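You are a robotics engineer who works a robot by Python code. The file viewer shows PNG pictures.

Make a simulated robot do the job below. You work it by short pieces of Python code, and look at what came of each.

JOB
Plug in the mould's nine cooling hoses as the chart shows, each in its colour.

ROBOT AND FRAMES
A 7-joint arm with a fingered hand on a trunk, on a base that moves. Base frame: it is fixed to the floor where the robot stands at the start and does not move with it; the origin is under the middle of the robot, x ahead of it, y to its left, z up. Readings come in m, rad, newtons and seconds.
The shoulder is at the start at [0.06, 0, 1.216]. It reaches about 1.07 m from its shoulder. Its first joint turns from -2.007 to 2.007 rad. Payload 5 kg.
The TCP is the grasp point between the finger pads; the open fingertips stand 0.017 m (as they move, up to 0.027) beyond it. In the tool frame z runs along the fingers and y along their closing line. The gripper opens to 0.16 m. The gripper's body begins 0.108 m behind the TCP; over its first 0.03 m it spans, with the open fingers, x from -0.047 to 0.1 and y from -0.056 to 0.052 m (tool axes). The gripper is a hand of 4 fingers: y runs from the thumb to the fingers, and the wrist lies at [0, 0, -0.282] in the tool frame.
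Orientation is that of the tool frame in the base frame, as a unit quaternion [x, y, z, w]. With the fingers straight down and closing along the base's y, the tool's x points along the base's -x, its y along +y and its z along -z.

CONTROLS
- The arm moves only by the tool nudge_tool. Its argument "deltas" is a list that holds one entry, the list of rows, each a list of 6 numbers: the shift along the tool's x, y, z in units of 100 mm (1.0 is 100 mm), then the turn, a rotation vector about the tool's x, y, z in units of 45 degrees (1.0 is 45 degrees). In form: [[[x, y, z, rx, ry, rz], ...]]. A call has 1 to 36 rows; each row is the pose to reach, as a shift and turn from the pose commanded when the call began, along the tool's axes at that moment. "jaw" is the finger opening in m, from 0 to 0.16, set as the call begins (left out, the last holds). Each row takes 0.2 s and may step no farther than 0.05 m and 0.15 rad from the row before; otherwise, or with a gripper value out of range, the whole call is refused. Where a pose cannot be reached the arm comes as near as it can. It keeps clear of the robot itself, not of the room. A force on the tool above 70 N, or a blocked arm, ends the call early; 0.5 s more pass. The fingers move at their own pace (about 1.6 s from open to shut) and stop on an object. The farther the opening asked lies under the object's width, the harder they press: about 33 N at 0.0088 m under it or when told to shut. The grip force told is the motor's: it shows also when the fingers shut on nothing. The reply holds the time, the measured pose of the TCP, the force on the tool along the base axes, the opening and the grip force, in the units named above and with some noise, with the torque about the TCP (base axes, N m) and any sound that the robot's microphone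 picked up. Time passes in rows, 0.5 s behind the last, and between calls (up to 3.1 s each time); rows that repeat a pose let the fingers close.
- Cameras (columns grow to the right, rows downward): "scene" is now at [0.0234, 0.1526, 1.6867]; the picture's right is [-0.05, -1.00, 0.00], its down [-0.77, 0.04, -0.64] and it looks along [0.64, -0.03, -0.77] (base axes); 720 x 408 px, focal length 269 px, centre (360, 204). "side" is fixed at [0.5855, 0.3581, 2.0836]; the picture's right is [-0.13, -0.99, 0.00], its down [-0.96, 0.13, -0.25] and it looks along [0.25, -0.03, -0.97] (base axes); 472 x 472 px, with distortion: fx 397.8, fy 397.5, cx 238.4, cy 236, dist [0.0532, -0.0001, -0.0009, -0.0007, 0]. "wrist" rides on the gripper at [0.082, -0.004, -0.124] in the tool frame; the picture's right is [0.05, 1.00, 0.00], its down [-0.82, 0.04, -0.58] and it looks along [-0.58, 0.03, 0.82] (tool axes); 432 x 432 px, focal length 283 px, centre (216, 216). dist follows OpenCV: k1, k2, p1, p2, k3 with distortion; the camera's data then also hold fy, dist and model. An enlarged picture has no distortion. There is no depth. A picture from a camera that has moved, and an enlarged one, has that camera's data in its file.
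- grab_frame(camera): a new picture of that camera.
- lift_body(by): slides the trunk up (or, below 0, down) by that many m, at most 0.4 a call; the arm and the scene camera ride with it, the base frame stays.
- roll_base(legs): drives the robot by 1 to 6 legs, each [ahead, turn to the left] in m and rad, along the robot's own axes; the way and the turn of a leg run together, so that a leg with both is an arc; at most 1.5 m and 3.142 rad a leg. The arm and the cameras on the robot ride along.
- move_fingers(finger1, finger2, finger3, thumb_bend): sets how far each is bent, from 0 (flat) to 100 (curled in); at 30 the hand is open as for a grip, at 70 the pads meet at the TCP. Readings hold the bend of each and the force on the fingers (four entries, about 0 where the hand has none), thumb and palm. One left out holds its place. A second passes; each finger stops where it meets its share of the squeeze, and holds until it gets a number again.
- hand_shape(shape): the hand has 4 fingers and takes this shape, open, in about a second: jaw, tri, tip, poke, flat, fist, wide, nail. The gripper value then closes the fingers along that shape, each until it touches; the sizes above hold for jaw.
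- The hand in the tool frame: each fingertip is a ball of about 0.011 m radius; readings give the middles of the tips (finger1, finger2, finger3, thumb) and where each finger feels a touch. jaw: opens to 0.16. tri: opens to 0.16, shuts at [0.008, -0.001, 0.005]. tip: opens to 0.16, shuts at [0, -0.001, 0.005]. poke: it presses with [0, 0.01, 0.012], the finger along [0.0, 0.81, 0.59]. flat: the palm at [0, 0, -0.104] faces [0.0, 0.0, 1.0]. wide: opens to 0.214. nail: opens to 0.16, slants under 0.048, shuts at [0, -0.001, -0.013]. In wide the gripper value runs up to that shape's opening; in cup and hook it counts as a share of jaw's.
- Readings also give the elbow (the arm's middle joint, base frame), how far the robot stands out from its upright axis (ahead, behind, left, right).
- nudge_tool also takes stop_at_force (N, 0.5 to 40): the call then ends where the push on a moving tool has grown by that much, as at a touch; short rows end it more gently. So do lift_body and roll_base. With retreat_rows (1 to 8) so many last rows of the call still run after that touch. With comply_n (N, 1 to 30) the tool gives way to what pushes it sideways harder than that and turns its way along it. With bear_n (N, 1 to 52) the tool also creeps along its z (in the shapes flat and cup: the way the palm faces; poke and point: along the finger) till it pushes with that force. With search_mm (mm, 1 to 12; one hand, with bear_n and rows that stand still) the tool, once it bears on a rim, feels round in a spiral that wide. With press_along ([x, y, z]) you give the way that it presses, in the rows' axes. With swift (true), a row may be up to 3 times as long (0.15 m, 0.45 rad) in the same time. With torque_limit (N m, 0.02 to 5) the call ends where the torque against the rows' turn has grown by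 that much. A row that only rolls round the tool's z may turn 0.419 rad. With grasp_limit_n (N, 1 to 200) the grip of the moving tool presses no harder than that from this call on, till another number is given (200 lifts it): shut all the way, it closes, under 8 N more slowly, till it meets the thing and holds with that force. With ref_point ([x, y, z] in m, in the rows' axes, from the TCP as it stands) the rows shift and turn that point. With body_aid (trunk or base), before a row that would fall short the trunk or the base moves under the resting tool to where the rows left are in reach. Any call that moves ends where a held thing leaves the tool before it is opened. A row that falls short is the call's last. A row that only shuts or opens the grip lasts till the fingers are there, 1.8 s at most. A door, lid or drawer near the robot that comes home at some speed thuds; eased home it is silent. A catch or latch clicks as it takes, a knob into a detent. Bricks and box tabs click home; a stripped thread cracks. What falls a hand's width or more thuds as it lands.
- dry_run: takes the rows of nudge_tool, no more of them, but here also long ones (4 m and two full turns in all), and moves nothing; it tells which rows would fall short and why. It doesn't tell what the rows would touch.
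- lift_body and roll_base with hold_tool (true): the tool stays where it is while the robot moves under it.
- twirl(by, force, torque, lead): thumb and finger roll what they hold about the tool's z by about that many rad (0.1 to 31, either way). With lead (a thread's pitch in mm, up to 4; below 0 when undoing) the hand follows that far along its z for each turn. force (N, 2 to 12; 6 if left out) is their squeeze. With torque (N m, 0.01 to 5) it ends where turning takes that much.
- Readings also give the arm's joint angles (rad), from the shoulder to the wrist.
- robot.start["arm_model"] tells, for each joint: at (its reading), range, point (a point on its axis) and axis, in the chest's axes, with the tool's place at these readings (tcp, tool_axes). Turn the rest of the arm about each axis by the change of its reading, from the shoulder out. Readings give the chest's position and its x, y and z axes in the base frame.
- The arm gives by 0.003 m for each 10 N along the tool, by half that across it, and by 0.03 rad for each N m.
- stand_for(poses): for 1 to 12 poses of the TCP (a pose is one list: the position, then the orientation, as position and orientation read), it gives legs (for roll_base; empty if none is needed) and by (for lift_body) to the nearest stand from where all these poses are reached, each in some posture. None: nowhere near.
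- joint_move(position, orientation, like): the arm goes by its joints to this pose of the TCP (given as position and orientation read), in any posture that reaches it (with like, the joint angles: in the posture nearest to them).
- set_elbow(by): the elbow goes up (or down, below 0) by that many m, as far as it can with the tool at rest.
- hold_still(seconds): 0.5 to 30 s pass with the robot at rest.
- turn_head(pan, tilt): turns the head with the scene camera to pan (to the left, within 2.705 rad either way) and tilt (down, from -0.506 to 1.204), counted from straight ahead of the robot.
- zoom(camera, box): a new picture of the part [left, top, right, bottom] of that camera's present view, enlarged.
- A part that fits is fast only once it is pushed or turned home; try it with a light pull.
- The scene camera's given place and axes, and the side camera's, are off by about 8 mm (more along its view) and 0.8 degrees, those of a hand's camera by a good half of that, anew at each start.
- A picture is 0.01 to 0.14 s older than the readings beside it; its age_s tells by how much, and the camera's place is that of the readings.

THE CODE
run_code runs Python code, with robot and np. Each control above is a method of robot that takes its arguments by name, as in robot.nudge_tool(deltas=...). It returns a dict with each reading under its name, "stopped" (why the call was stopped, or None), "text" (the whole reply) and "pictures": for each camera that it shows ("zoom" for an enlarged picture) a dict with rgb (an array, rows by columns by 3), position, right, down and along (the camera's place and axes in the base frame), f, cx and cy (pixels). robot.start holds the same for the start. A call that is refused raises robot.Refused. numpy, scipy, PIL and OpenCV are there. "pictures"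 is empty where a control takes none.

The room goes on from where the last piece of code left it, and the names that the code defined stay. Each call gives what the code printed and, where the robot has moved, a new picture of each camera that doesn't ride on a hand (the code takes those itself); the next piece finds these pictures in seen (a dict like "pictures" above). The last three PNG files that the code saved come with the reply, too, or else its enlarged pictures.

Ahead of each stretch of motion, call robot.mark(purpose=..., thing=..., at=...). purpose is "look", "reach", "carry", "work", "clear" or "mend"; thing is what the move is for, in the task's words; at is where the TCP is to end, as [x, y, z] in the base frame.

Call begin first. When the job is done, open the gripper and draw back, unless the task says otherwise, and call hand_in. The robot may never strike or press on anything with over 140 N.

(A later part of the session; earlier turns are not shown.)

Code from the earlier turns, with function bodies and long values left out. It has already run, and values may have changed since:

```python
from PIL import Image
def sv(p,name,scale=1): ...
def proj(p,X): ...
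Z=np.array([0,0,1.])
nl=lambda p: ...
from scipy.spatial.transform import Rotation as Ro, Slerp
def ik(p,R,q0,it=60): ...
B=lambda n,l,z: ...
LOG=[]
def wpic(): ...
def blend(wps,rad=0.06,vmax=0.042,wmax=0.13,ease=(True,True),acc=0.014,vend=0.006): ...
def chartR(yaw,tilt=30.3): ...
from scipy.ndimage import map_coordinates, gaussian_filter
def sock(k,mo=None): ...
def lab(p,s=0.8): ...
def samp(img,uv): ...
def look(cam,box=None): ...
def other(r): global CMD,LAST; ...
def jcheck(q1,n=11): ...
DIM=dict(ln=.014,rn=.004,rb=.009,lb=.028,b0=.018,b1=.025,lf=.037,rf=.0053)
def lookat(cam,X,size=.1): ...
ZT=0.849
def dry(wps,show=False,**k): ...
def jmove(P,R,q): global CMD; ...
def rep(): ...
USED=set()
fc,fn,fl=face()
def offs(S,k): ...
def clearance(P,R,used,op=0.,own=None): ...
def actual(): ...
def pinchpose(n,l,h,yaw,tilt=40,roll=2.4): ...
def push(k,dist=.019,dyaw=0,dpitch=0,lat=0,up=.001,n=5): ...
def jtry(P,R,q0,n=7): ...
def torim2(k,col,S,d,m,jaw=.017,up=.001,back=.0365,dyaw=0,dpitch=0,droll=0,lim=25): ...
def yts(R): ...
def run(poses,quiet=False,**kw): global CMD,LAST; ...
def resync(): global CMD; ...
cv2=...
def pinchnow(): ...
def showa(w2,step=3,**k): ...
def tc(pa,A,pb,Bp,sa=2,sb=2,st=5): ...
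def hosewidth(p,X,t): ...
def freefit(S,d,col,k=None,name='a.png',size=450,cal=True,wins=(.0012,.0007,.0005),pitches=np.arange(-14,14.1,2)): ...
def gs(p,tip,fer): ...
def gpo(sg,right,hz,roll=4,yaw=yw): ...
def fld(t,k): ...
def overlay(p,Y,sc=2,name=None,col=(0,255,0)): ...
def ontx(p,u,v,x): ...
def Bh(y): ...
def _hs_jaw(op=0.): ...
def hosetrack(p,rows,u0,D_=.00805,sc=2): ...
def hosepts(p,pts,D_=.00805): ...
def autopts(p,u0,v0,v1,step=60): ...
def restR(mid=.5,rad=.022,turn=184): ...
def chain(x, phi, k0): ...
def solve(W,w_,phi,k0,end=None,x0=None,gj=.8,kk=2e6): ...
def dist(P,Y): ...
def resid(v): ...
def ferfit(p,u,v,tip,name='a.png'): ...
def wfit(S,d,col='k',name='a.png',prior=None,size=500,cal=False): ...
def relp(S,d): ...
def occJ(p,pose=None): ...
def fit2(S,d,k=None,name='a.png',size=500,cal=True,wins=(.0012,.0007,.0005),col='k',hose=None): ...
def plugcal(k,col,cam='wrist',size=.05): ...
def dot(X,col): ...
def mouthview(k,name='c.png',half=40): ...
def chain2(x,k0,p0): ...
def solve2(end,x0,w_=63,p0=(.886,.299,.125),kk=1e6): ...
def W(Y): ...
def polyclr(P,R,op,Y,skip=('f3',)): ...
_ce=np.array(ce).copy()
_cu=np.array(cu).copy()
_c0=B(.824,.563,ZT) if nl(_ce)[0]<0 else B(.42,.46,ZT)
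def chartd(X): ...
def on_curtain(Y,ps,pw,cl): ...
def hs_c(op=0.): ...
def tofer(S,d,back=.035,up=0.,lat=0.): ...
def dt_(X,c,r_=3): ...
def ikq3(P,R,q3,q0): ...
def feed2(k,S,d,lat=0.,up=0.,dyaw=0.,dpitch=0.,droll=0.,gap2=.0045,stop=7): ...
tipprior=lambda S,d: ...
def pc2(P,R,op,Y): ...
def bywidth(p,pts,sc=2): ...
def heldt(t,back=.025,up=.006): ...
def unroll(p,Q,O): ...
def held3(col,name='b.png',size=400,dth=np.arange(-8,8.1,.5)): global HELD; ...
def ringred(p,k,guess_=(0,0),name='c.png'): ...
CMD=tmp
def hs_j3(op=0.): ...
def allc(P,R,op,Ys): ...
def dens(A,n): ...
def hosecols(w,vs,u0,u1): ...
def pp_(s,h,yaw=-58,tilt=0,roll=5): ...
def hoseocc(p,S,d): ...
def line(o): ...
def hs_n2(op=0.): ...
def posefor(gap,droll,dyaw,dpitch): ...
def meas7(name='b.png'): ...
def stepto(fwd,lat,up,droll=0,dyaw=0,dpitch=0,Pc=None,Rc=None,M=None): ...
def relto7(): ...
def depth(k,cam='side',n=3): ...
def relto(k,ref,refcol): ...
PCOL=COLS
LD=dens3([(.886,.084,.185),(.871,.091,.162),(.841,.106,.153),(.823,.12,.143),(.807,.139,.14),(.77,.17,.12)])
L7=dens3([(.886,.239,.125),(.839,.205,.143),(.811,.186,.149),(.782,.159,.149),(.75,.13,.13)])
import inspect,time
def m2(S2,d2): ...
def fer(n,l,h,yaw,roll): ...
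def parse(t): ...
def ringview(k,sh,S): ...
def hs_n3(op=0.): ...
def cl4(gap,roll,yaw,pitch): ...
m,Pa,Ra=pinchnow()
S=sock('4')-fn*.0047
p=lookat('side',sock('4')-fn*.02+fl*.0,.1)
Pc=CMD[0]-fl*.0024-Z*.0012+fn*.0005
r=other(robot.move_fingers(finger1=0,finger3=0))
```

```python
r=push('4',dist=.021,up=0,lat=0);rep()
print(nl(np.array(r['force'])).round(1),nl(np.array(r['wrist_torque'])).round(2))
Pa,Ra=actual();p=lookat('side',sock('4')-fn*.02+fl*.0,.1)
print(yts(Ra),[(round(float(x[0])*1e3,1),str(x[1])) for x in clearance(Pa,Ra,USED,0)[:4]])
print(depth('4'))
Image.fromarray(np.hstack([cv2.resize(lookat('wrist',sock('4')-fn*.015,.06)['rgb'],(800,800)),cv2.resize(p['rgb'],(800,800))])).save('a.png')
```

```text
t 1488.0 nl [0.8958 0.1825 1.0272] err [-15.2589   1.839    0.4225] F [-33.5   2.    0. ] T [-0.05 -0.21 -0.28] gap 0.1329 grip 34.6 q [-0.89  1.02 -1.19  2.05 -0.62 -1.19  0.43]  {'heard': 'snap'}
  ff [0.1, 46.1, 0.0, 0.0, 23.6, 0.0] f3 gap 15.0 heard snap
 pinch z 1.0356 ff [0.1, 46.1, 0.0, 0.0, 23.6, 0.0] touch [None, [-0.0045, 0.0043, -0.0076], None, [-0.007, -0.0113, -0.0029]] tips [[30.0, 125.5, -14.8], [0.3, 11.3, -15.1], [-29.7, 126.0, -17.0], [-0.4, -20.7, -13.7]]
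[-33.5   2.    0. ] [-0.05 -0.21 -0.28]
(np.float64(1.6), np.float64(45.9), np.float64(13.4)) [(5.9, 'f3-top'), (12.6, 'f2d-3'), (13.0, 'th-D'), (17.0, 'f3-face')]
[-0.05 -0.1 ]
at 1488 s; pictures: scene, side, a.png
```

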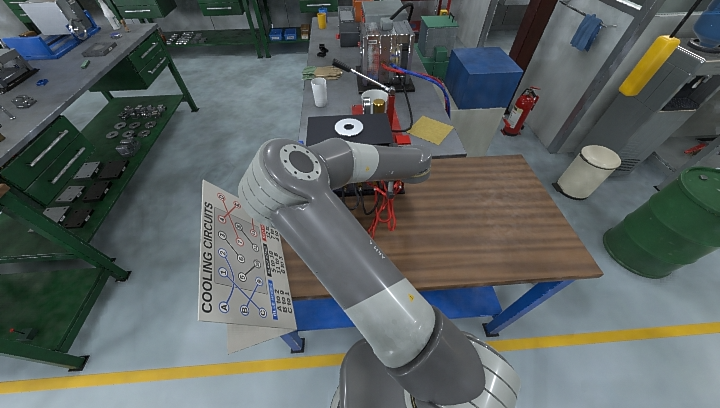

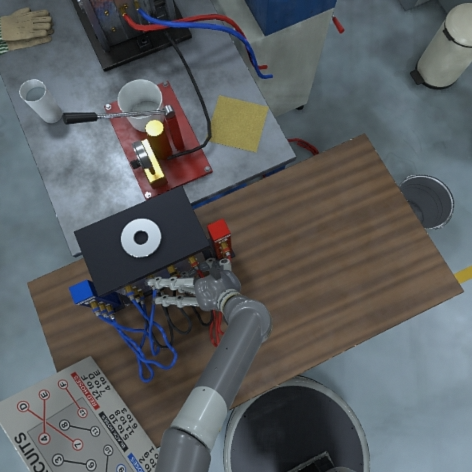

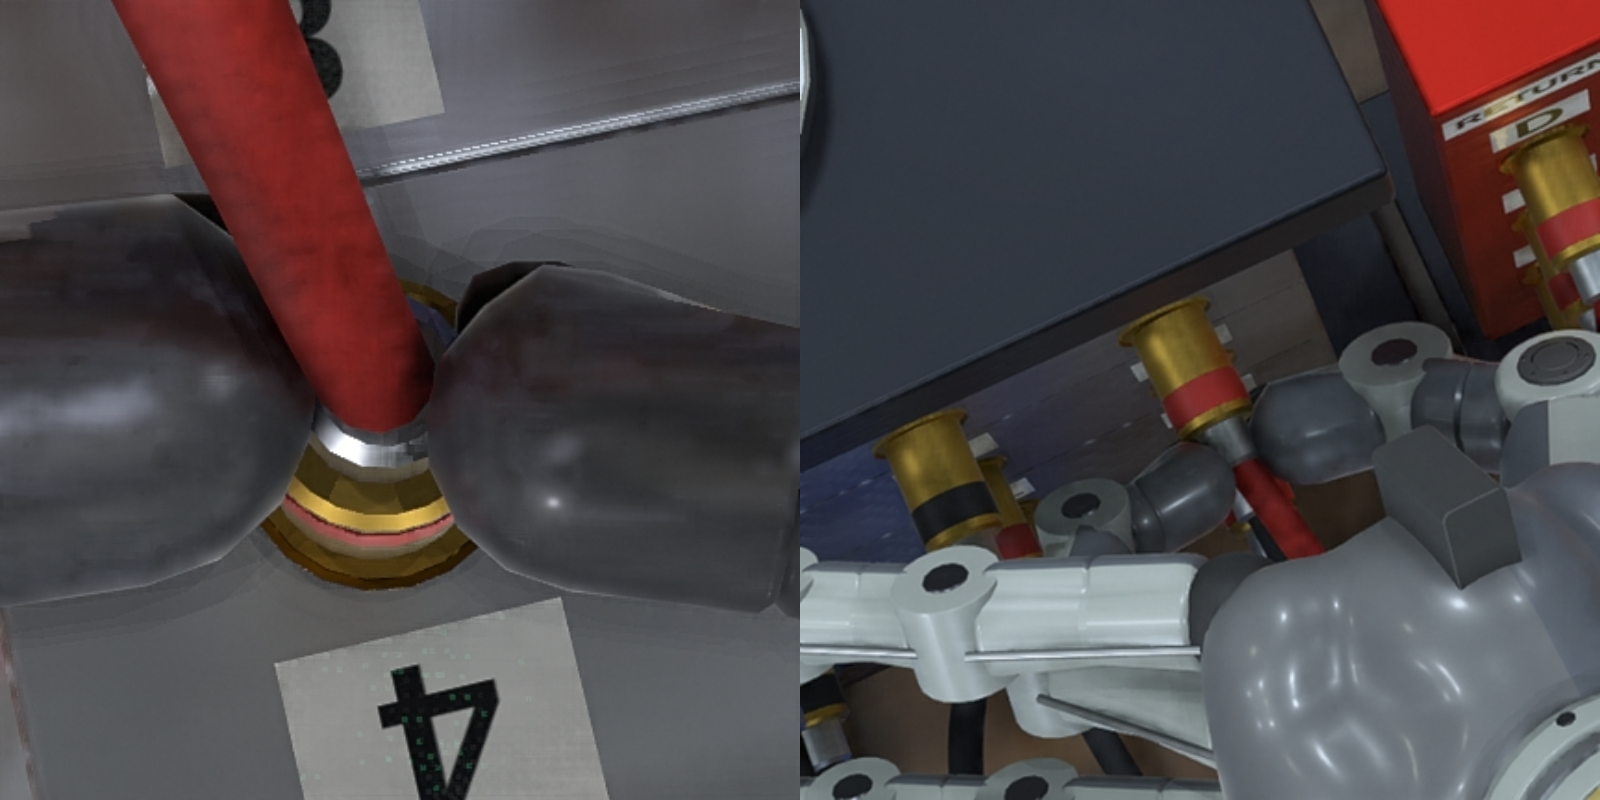

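```python
USED.add('4')
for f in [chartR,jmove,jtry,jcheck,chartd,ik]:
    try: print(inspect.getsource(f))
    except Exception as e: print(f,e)
for t in LOG[:60]:
    o=parse(t)
    try: tt=float(o['time'])
    except: continue
    P=np.array(eval(o['position']));R=Ro.from_quat(eval(o['orientation'])).as_matrix()
    print(tt,nl(P).round(3),[float(x) for x in yts(R)],o['finger_gap'],o['grasp_force'],o.get('shape'),o['joint angles'],o['force'],o.get('robot x, y, heading'))
print(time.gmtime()[3:5])
```

```text
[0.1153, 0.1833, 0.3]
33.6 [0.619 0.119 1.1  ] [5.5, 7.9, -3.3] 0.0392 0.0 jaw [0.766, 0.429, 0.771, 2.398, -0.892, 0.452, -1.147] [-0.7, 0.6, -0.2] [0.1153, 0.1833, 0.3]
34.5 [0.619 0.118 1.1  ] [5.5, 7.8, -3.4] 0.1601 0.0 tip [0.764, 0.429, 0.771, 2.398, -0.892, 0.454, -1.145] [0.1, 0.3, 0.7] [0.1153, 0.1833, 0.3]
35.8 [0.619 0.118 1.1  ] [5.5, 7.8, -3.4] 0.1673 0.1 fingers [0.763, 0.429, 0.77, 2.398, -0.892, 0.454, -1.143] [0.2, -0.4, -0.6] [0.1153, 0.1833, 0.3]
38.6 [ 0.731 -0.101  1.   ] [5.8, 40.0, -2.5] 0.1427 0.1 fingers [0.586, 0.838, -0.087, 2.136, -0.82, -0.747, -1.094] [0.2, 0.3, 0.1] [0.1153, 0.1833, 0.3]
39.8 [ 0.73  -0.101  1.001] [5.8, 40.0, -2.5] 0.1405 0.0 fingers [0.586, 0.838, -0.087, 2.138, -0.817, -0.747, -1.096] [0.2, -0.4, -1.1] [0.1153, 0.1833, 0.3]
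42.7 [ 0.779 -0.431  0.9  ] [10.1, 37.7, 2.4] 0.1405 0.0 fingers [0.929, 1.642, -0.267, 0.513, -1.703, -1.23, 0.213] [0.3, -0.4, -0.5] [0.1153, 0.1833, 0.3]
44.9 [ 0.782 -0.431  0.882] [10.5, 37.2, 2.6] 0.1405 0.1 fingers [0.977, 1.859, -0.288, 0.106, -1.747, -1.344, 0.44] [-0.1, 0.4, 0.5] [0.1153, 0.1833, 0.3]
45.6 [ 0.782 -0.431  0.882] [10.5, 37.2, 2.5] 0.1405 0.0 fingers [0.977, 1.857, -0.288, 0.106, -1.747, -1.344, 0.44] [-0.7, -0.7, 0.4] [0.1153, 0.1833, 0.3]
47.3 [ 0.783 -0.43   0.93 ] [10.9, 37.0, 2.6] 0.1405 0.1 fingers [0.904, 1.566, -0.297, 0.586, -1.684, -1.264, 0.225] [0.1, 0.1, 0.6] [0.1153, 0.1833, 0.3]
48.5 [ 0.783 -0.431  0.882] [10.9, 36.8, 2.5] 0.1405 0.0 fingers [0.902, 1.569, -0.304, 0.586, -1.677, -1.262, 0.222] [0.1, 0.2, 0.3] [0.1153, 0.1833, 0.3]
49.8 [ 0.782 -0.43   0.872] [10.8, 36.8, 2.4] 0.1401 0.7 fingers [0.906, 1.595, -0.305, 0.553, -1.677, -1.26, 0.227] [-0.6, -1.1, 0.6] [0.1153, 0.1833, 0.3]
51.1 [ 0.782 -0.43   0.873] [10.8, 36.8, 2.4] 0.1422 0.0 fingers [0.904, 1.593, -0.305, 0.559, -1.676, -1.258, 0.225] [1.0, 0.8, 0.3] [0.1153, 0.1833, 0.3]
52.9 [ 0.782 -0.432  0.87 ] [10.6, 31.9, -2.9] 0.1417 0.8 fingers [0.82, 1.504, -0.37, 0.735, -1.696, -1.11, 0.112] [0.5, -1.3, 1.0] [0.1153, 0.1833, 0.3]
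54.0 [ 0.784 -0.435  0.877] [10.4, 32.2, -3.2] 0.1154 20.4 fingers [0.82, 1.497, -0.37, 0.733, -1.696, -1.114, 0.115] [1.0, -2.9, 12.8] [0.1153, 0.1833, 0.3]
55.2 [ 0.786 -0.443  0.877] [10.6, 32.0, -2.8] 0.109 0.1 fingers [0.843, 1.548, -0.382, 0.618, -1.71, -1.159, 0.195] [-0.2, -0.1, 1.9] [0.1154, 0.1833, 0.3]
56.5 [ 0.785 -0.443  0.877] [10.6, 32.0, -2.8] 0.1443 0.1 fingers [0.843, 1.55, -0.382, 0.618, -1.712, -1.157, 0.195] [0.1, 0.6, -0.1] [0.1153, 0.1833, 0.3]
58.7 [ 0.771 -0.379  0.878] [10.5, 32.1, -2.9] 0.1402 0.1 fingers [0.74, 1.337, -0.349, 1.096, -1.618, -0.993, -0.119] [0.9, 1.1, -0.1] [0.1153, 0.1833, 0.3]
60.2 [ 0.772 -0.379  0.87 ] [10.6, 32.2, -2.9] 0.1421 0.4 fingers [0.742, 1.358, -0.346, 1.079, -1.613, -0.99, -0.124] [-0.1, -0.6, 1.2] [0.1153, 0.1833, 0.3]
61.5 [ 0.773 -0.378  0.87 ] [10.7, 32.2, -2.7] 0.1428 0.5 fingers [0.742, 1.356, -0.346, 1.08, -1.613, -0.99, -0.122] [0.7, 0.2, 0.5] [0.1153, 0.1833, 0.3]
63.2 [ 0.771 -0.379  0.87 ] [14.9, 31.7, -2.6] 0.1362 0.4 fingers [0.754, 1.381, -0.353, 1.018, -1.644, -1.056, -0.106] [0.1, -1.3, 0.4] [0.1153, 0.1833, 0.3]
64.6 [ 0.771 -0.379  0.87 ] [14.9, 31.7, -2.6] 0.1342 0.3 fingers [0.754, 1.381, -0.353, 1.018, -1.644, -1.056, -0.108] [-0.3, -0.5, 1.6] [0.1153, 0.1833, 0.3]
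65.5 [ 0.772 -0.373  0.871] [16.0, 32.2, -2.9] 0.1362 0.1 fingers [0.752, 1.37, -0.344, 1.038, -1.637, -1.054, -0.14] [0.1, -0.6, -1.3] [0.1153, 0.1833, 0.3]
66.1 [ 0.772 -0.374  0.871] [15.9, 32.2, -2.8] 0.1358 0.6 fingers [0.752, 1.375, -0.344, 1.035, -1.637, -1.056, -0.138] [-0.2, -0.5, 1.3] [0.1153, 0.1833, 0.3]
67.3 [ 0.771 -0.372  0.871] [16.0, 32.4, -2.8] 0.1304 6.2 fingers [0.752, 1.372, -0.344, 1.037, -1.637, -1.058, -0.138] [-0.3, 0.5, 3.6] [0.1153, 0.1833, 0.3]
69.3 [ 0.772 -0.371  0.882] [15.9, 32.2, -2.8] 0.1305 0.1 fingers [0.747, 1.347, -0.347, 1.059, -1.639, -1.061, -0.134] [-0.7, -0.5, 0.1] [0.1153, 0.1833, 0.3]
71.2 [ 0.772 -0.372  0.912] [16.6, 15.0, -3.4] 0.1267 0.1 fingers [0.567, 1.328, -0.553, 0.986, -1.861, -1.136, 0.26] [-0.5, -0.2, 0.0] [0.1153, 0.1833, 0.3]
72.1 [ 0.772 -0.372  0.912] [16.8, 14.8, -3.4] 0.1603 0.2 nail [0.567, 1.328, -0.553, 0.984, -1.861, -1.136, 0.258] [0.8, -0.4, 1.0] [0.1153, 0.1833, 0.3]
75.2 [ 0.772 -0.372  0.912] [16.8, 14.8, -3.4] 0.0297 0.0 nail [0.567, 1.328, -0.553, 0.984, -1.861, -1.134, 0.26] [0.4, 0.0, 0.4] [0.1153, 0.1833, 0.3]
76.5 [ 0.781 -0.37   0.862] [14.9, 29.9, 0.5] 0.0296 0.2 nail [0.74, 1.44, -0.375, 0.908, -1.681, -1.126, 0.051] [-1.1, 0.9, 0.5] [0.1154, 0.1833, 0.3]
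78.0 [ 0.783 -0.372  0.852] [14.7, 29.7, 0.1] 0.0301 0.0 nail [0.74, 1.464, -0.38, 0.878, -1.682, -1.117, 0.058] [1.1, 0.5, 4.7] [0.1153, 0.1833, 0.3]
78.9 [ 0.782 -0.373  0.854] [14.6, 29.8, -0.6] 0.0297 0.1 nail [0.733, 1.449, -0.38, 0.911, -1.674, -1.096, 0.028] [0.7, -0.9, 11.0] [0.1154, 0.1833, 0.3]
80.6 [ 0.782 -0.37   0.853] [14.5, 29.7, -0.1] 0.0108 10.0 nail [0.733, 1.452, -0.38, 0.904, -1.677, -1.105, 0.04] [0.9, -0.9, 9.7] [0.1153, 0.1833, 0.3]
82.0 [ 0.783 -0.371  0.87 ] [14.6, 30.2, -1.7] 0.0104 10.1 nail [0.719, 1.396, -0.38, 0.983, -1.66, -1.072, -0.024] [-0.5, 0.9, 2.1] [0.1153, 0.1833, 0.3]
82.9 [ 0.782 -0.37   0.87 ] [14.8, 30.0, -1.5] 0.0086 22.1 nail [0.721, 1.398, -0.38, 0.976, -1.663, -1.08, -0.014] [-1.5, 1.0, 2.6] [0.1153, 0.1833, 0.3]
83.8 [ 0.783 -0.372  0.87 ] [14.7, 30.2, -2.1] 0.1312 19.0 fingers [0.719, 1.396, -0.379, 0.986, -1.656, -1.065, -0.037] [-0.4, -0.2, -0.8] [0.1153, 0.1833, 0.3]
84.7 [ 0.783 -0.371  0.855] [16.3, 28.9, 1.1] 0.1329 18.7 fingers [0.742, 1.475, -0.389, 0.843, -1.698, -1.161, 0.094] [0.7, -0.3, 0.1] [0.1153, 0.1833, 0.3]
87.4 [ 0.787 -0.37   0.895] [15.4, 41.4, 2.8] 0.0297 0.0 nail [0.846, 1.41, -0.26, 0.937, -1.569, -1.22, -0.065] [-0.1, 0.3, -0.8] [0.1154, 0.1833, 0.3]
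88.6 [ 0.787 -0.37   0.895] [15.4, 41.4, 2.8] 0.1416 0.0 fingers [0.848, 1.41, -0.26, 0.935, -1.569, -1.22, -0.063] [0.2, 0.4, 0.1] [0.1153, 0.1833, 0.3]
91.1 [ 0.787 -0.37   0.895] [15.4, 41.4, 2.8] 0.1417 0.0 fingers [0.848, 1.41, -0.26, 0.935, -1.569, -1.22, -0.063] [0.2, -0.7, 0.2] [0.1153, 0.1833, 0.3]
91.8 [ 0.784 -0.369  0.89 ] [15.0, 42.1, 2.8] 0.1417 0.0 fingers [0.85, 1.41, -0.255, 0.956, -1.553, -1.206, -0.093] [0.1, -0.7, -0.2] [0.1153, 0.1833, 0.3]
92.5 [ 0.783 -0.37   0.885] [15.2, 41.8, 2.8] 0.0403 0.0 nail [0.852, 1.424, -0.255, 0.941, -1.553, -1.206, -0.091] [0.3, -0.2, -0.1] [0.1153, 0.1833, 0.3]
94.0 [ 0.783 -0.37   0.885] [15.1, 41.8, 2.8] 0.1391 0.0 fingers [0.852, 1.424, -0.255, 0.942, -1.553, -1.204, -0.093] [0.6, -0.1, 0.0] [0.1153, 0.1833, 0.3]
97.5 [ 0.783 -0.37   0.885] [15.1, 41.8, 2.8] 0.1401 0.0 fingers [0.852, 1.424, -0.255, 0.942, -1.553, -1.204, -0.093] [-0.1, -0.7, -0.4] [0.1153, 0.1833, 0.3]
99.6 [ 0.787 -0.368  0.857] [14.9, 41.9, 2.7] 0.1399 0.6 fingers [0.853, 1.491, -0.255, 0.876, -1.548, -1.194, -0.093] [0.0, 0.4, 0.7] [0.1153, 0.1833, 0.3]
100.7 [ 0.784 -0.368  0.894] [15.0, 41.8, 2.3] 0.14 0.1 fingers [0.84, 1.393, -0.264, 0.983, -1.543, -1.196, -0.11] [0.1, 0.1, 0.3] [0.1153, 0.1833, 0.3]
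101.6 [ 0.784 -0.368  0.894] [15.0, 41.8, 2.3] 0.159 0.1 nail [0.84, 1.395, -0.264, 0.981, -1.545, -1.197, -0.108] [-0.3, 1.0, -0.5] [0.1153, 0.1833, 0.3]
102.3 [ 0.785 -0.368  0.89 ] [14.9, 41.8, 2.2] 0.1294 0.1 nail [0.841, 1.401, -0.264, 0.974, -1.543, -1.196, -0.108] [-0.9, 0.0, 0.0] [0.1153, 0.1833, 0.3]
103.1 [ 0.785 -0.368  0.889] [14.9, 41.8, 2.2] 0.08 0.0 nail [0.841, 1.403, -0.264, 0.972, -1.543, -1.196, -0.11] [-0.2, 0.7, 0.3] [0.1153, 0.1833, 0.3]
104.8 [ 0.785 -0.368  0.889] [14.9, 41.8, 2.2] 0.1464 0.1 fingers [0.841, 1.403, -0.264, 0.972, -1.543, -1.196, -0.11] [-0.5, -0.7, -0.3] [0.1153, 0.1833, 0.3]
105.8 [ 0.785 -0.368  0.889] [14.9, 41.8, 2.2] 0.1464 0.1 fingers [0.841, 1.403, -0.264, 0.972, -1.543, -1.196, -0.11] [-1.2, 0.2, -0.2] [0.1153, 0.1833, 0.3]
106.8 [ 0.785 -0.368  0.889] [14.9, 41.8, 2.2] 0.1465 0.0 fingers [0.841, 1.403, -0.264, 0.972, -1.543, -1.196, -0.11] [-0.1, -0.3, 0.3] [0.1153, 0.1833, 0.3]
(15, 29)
at 1488 s; pictures: none, as the robot has not moved
```

```python
for t in LOG[:14]:
    o=parse(t)
    try: tt=float(o['time'])
    except: continue
    P=np.array(eval(o['position']));R=Ro.from_quat(eval(o['orientation'])).as_matrix()
    print(tt,nl(P).round(3),[float(x) for x in yts(R)],o['finger_gap'],o['grasp_force'],o.get('shape'),o['joint angles'],o['force'],o.get('robot x, y, heading'),o.get('chest position'))
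```

```text
9.8 [0.799 0.362 1.15 ] [-87.5, -0.1, -23.4] 0.07 0.1 jaw [-0.182, 0.857, 0.353, 0.916, -0.871, 2.142, -0.335] [-0.6, 0.1, -0.7] [0.1153, 0.1833, 0.3] [0.1147, 0.183, 1.2158]
11.0 [0.779 0.363 1.088] [-87.3, -0.3, -31.5] 0.07 0.2 jaw [-0.182, 0.955, 0.344, 0.935, -0.853, 2.169, -0.36] [-0.2, 0.2, 0.0] [0.1153, 0.1833, 0.3] [0.115, 0.1834, 1.2158]
14.7 [0.778 0.361 1.088] [-87.3, -0.3, -31.2] 0.0 33.3 jaw [-0.18, 0.951, 0.344, 0.939, -0.85, 2.162, -0.358] [-0.2, 0.0, -0.9] [0.1153, 0.1833, 0.3] [0.1149, 0.1833, 1.2157]
17.7 [0.731 0.374 1.123] [-87.3, -0.1, -31.2] 0.0 32.7 jaw [-0.155, 0.796, 0.398, 1.148, -0.782, 2.08, -0.25] [0.4, 0.5, -3.4] [0.1153, 0.1833, 0.3] [0.1155, 0.1829, 1.2156]
23.2 [0.592 0.643 1.101] [14.6, 0.0, -32.5] 0.0 32.8 jaw [-0.876, 0.97, 0.515, 0.937, -1.47, 2.201, -1.314] [-0.4, -0.4, -2.1] [0.1154, 0.1833, 0.3] [0.1146, 0.1827, 1.2178]
25.0 [0.592 0.644 1.088] [14.8, -0.0, -32.5] 0.0 32.9 jaw [-0.867, 0.981, 0.525, 0.962, -1.457, 2.162, -1.274] [-0.2, 0.3, 0.9] [0.1153, 0.1833, 0.3] [0.1146, 0.1827, 1.2178]
26.6 [0.591 0.643 1.086] [14.8, -0.0, -32.5] 0.059 0.1 jaw [-0.867, 0.983, 0.525, 0.96, -1.457, 2.162, -1.274] [0.5, 0.4, -0.5] [0.1153, 0.1833, 0.3] [0.1146, 0.1825, 1.2178]
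27.7 [0.586 0.662 1.122] [14.8, -0.1, -27.3] 0.0592 0.1 jaw [-0.862, 0.941, 0.55, 0.92, -1.415, 2.164, -1.297] [0.1, -0.6, -0.2] [0.1153, 0.1833, 0.3] [0.1146, 0.1828, 1.2178]
30.0 [0.586 0.661 1.272] [14.8, -0.1, -27.5] 0.0592 0.1 jaw [-0.86, 0.944, 0.555, 0.913, -1.426, 2.175, -1.302] [0.3, -0.3, -0.4] [0.1153, 0.1833, 0.3] [0.1145, 0.1827, 1.3676]
33.6 [0.619 0.119 1.1  ] [5.5, 7.9, -3.3] 0.0392 0.0 jaw [0.766, 0.429, 0.771, 2.398, -0.892, 0.452, -1.147] [-0.7, 0.6, -0.2] [0.1153, 0.1833, 0.3] [0.1138, 0.1843, 1.3667]
34.5 [0.619 0.118 1.1  ] [5.5, 7.8, -3.4] 0.1601 0.0 tip [0.764, 0.429, 0.771, 2.398, -0.892, 0.454, -1.145] [0.1, 0.3, 0.7] [0.1153, 0.1833, 0.3] [0.114, 0.1838, 1.3667]
35.8 [0.619 0.118 1.1  ] [5.5, 7.8, -3.4] 0.1673 0.1 fingers [0.763, 0.429, 0.77, 2.398, -0.892, 0.454, -1.143] [0.2, -0.4, -0.6] [0.1153, 0.1833, 0.3] [0.1149, 0.1838, 1.3659]
38.6 [ 0.731 -0.101  1.   ] [5.8, 40.0, -2.5] 0.1427 0.1 fingers [0.586, 0.838, -0.087, 2.136, -0.82, -0.747, -1.094] [0.2, 0.3, 0.1] [0.1153, 0.1833, 0.3] [0.1154, 0.1834, 1.3665]
39.8 [ 0.73  -0.101  1.001] [5.8, 40.0, -2.5] 0.1405 0.0 fingers [0.586, 0.838, -0.087, 2.138, -0.817, -0.747, -1.096] [0.2, -0.4, -1.1] [0.1153, 0.1833, 0.3] [0.1153, 0.1829, 1.3664]
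at 1488 s; pictures: none, as the robot has not moved
```

```python
w=wpic()
ims=[cv2.resize(w['rgb'],(600,600))]
for k in ('B','5'):
    try: ims.append(cv2.resize(lookat('wrist',sock(k)-fn*.015,.07)['rgb'],(600,600)))
    except Exception as e: print(k,e)
Image.fromarray(np.hstack(ims)).save('a.png')
print([ (k,np.round(proj(look('wrist'),sock(k)),0)) for k in 'ABC'])
```

```text
[('A', array([562., 144.])), ('B', array([533.,  72.])), ('C', array([505.,   4.]))]
at 1488 s; pictures: a.png
```

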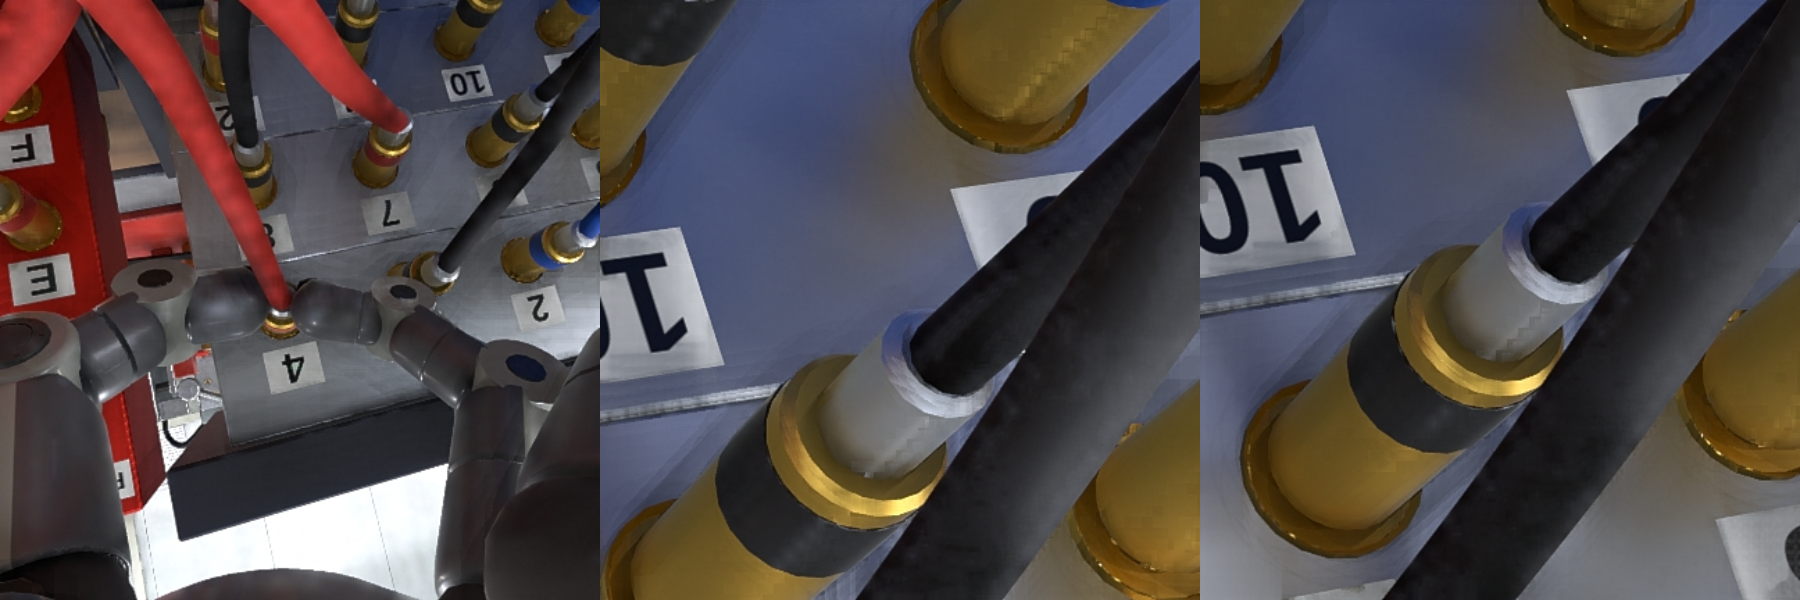

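```python
P0,R0=CMD[0].copy(),CMD[1].copy()
Pu=P0-fn*.018
out=(Pu-R0[:,2]*.06,R0)
via=pinchpose(.825,.27,.29,30,34,0)
showa([(Pu,R0),out,via],step=2,rad=[.004,.04])
for P,R in blend([(Pu,R0),out,via],rad=.04)[::2]: print(allc(P,R,.024,[LD,L7]))
robot.mark(purpose='clear',thing='red hose plug in port 4',at=out[0].tolist())
r=run([(P0-fn*.006,R0),(P0-fn*.012,R0),(P0-fn*.0155,R0)],quiet=True);print(nl(np.array(r['force'])).round(1))
ps=dry([(Pu,R0),out,via],rad=[.002,.04],vmax=.036)
r=run([tuple(CMD)]*2+ps[:4],jaw=.024);rep()
if not r['stopped']:
    robot.mark(purpose='reach',thing='the chart, to put it back',at=B(.591,.644,1.087).tolist())
    r=run(ps[4:]);rep();resync()
    w=wpic();ims=[cv2.resize(w['rgb'],(600,600))]
    for k in ('B','5'): ims.append(cv2.resize(lookat('wrist',sock(k)-fn*.015,.07)['rgb'],(600,600)))
    Image.fromarray(np.hstack(ims)).save('a.png')
```

```text
[0.89  0.176 0.186] [-0.88  1.02 -1.19  2.04 -0.63 -1.19  0.43  0.  ] (0.312, array([0.47, 0.37, 1.4 ])) (314, 'f1')
[0.847 0.167 0.222] [-0.96  0.93 -1.29  2.16 -0.7  -1.23  0.42  0.  ] (0.33, array([0.44, 0.37, 1.44])) (329, 'f1')
[0.835 0.205 0.252] [-1.06  0.89 -1.39  2.11 -0.92 -1.27  0.45  0.  ] (0.332, array([0.41, 0.38, 1.45])) (306, 'f1')
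[0.828 0.249 0.278] [-1.13  0.89 -1.46  2.01 -1.11 -1.34  0.5   0.  ] (0.33, array([0.39, 0.39, 1.46])) (284, 'f1')
[0.825 0.27  0.29 ] [-1.15  0.88 -1.48  1.95 -1.18 -1.38  0.53  0.  ] (0.33, array([0.38, 0.4 , 1.46])) (275, 'f1')
[0.825 0.27  0.29 ] [-1.15  0.88 -1.48  1.95 -1.18 -1.38  0.53  0.  ] (0.33, array([0.38, 0.4 , 1.46])) (275, 'f1')
9 every row is in reach
((8, 'th-D'), [(9, 'th'), (42, 'cam')])
((39, 'th-D'), [(42, 'thd'), (77, 'f2')])
((49, 'thd-top'), [(83, 'thd'), (90, 'th')])
((48, 'thd-top'), [(129, 'thd'), (115, 'thd')])
((53, 'thd-top'), [(152, 'thd'), (130, 'thd')])
[1.  1.9 3.2]
t 1491.0 nl [0.8436 0.1892 1.0806] err [-2.3426 -1.0365  0.749 ] F [ 0.3 -0.4 -0.7] T [ 0.04 -0.    0.01] gap 0.0251 grip 0.0 q [-1.03  0.9  -1.37  2.17 -0.81 -1.25  0.42]  
 pinch z 1.0895 ff [0.0, 0.0, 0.0, 0.0, 0.0, 0.0] touch None tips [[30.0, 125.5, -14.8], [0.7, 23.3, -12.0], [-30.4, 125.3, -15.2], [0.3, -25.6, -14.1]]
t 1492.5 nl [0.8289 0.2758 1.131 ] err [-1.1327  0.0386  2.6785] F [-0.3  0.3 -0.4] T [ 0.01  0.01 -0.02] gap 0.0251 grip 0.1 q [-1.18  0.89 -1.5   1.96 -1.18 -1.39  0.53]  
 pinch z 1.1419 ff [0.0, 0.0, 0.0, 0.0, 0.0, 0.0] touch None tips [[30.0, 125.5, -14.8], [0.7, 23.3, -12.0], [-30.4, 125.3, -15.2], [0.3, -25.6, -14.1]]
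resync [-1.1  0.4  2.9] [ 0.   -0.01  0.09]
at 1492 s; pictures: scene, side, a.png
```

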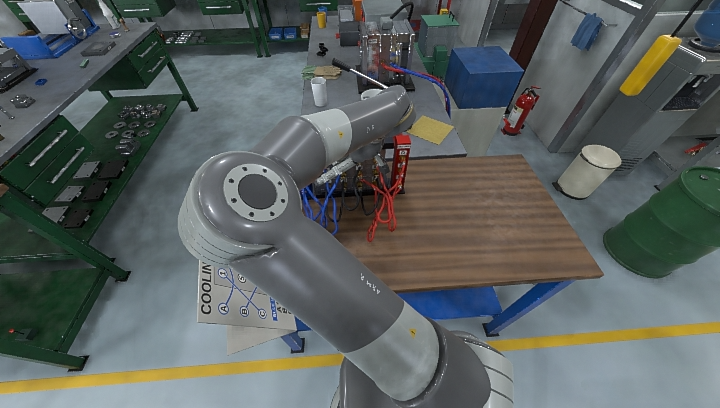

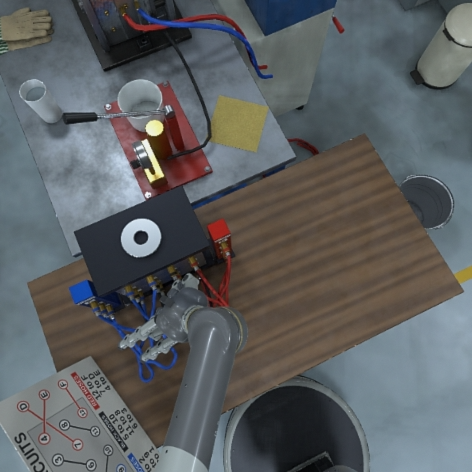

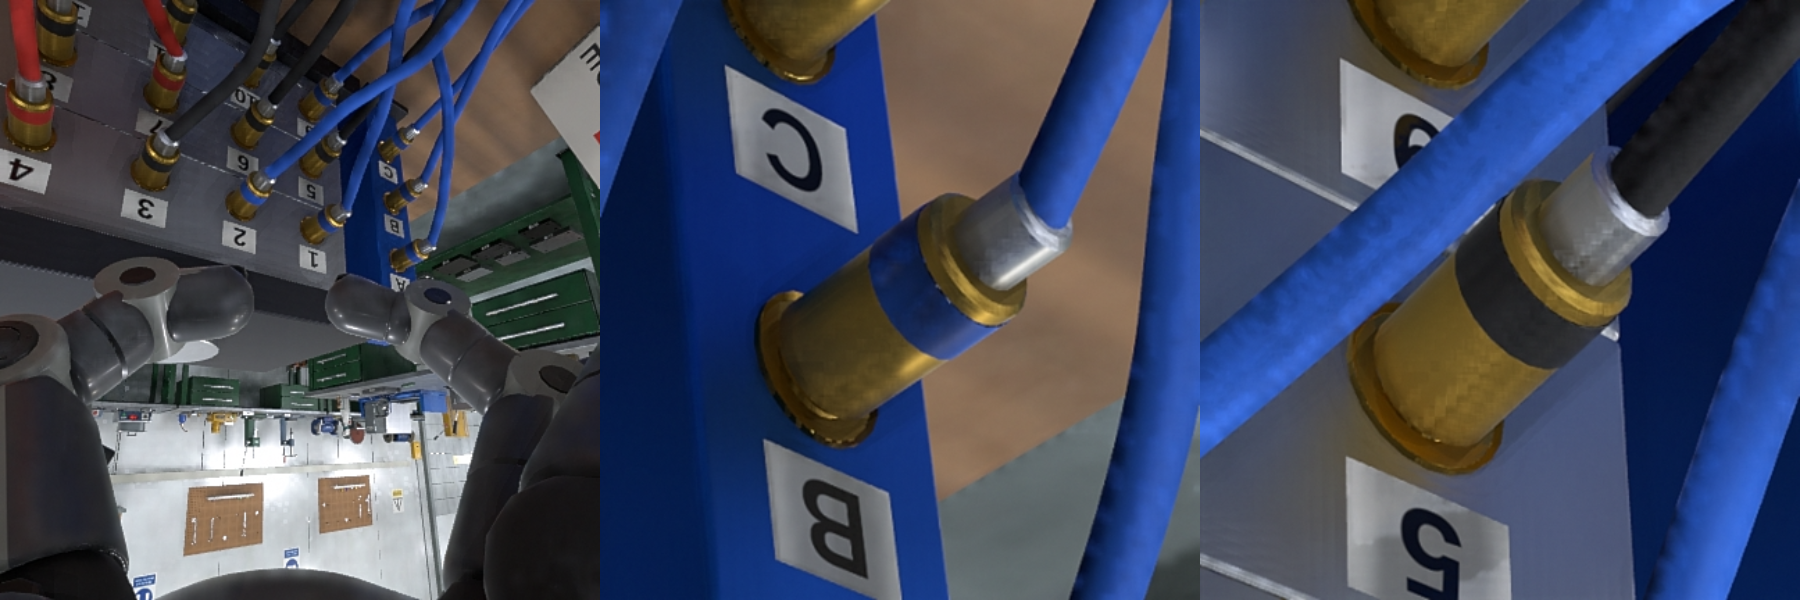

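```python
ims=[];PK={}
for k in ('A','B','C','1','5','9','2','6','10','3','7','4'):
    PK[k]=lookat('wrist',sock(k)-fn*.012,.05);ims.append(cv2.resize(PK[k]['rgb'],(480,480)))
Image.fromarray(np.vstack([np.hstack(ims[0:3]),np.hstack(ims[3:6])])).save('a.png')
Image.fromarray(np.vstack([np.hstack(ims[6:9]),np.hstack(ims[9:12])])).save('b.png')
print(DIM)
```

```text
{'ln': 0.014, 'rn': 0.0042, 'rb': 0.0089, 'lb': 0.028, 'b0': 0.017, 'b1': 0.025, 'lf': 0.037, 'rf': 0.0053}
at 1492 s; pictures: a.png, b.png
```

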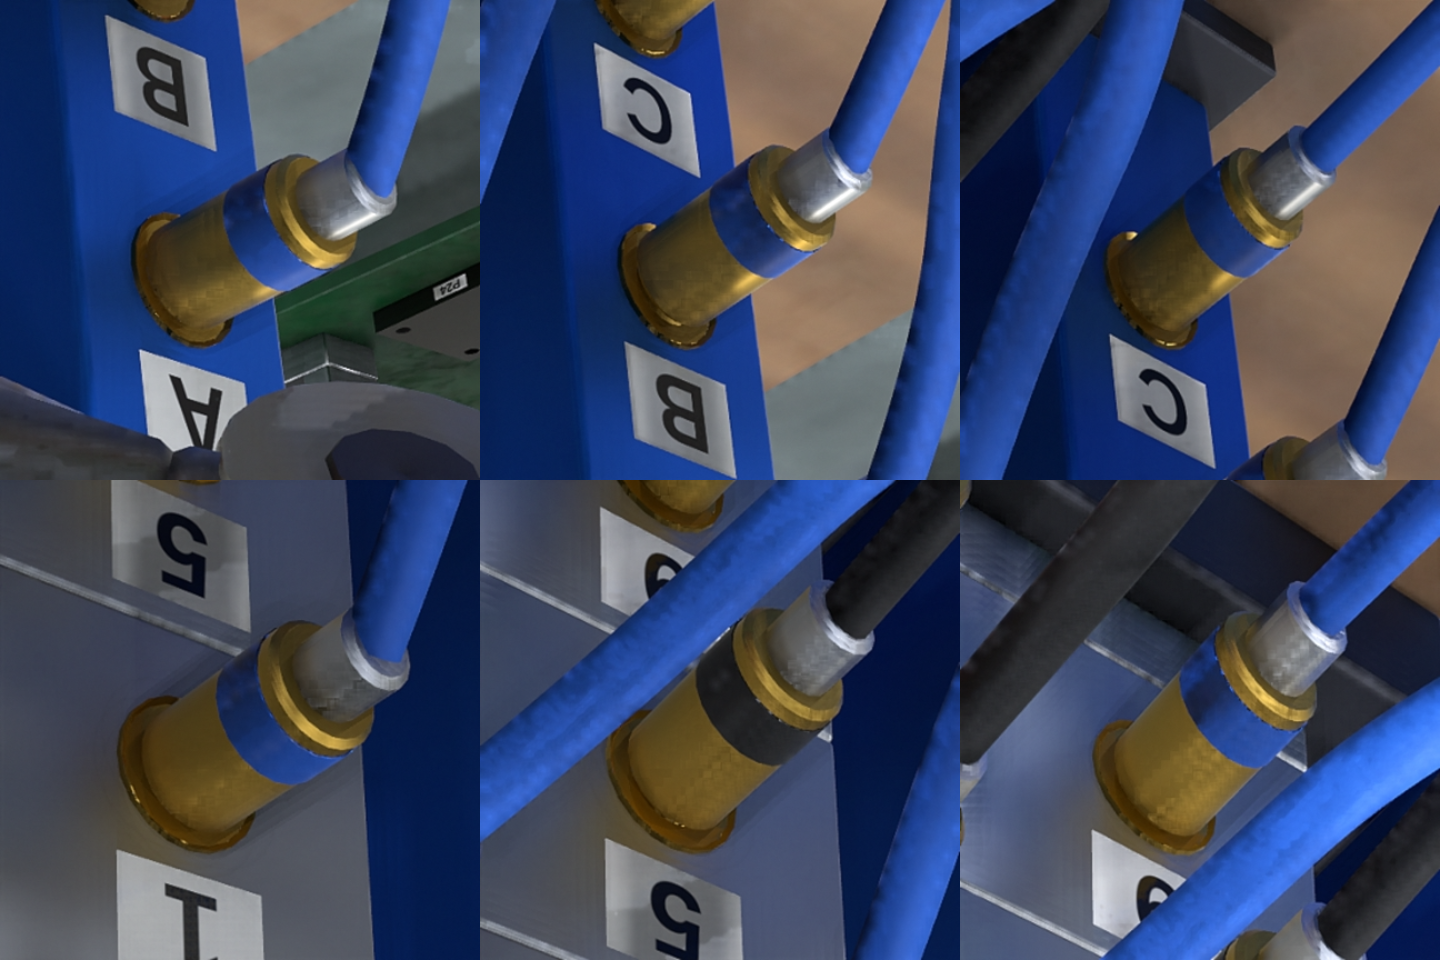

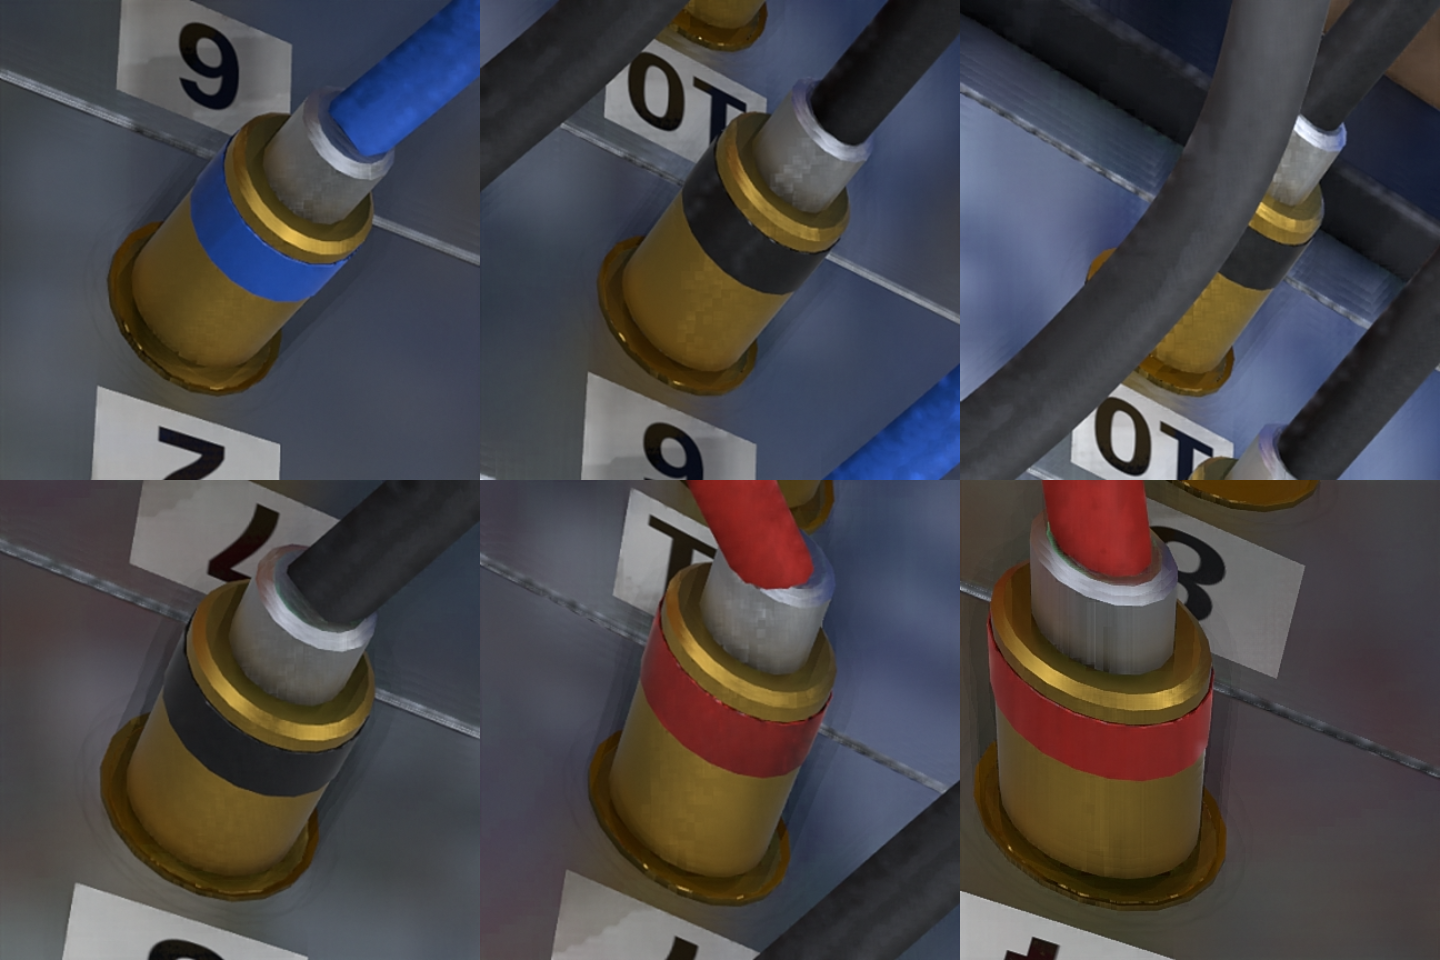

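```python
def seat(k,p,name=None):
    X=sock(k);Lb=lab(p);cam=np.array(p['position']);v=cam-X;v=v-fn*(v@fn);v/=np.linalg.norm(v);u=np.cross(fn,v)
    th=np.radians(np.linspace(-95,95,60));rad=np.cos(th)[:,None]*v+np.sin(th)[:,None]*u
    def S_(P): return samp(Lb,proj(p,P))
    best=[]
    for a in np.arange(-4,4.01,.2)*1e-3:
        for b in np.arange(-4,4.01,.2)*1e-3:
            C=X+v*a+u*b;i=S_(C+rad*(.0112-.0005));o=S_(C+rad*(.0112+.0005));best.append((np.mean(np.clip(i[:,2]-o[:,2],-10,25)),a,b))
    _,a,b=max(best);C=X+v*a+u*b
    th2=np.radians(np.linspace(-55,55,30));rad2=np.cos(th2)[:,None]*v+np.sin(th2)[:,None]*u
    xs=np.arange(.012,.0225,.00005)
    prof=np.array([S_(C-fn*x+rad2*.009).mean(0) for x in xs]);sig=prof[:,2] if PCOL[k]!='r' else -prof[:,1]
    g=-np.gradient(gaussian_filter(sig,3));x=xs[g.argmax()]
    return round((x-.017)*1e3,2),round(a*1e3,1),round(b*1e3,1)
for k in PK: print(k,seat(k,PK[k]),depth(k))
```

```text
A (np.float64(0.45), np.float64(1.8), np.float64(-1.6)) [0.15 0.25]
B (np.float64(1.8), np.float64(2.0), np.float64(-1.6)) [1.73 1.8 ]
C (np.float64(0.55), np.float64(2.6), np.float64(-1.6)) [0.8  0.85]
1 (np.float64(0.9), np.float64(1.6), np.float64(-1.8)) [0.25 0.3 ]
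5 (np.float64(1.9), np.float64(2.4), np.float64(-1.6)) [1.28 1.1 ]
9 (np.float64(1.05), np.float64(3.0), np.float64(-1.6)) [0.75 0.8 ]
2 (np.float64(1.4), np.float64(2.2), np.float64(-1.6)) [0.48 0.55]
6 (np.float64(1.05), np.float64(2.2), np.float64(-1.4)) [0.85 0.68]
10 (np.float64(0.9), np.float64(3.4), np.float64(-1.2)) [0.7  0.85]
3 (np.float64(-0.1), np.float64(2.6), np.float64(-1.2)) [-0.45 -0.65]
7 (np.float64(-0.3), np.float64(2.6), np.float64(-1.2)) [-1.82 -0.25]
4 (np.float64(2.0), np.float64(3.2), np.float64(-0.6)) [0.3 0.3]
at 1492 s; pictures: 6636_zoom.png, 6638_zoom.png, 6640_zoom.png
```

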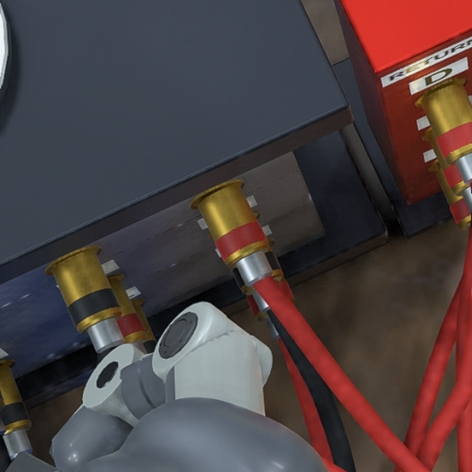

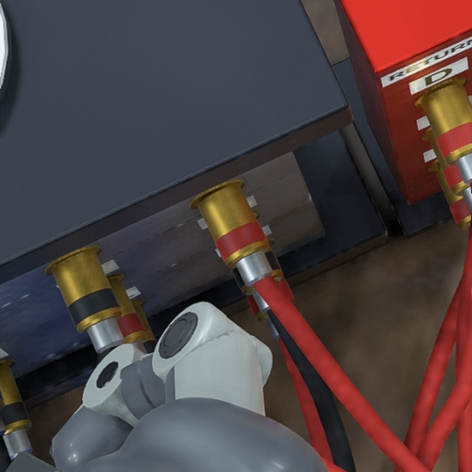

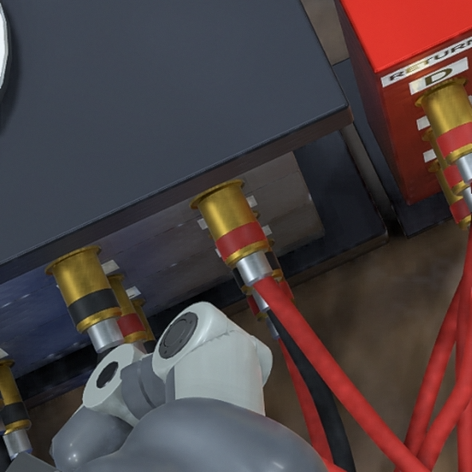

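```python
def chartpts(c0_,ce,cu):
    E_=[c0_+ce*a for a in np.linspace(0,.42,30)]+[c0_+ce*a+cu*.3 for a in np.linspace(0,.42,30)]+[c0_+cu*b for b in np.linspace(0,.3,20)]+[c0_+ce*.42+cu*b for b in np.linspace(0,.3,20)]
    return np.array([nl(x) for x in E_])-[0,0,ZT]
print(nl(_c0),nl(_ce),nl(_cu))
Y=np.vstack([chartpts(_c0,_ce,_cu),[[.591,.644,1.087-ZT]]])
a=look('side',[0,300,200,472]);b=look('scene',[160,150,340,370])
ia=overlay(a,Y,sc=2);ib=overlay(b,Y,sc=2)
Image.fromarray(np.hstack([ia,np.pad(ib,((0,ia.shape[0]-ib.shape[0]),(0,0),(0,0)))])).save('a.png')
```

```text
[0.824 0.563 0.849] [-0.9695 -0.2452  0.    ] [-0.1224  0.484   0.8665]
at 1492 s; pictures: none, as the robot has not moved
```

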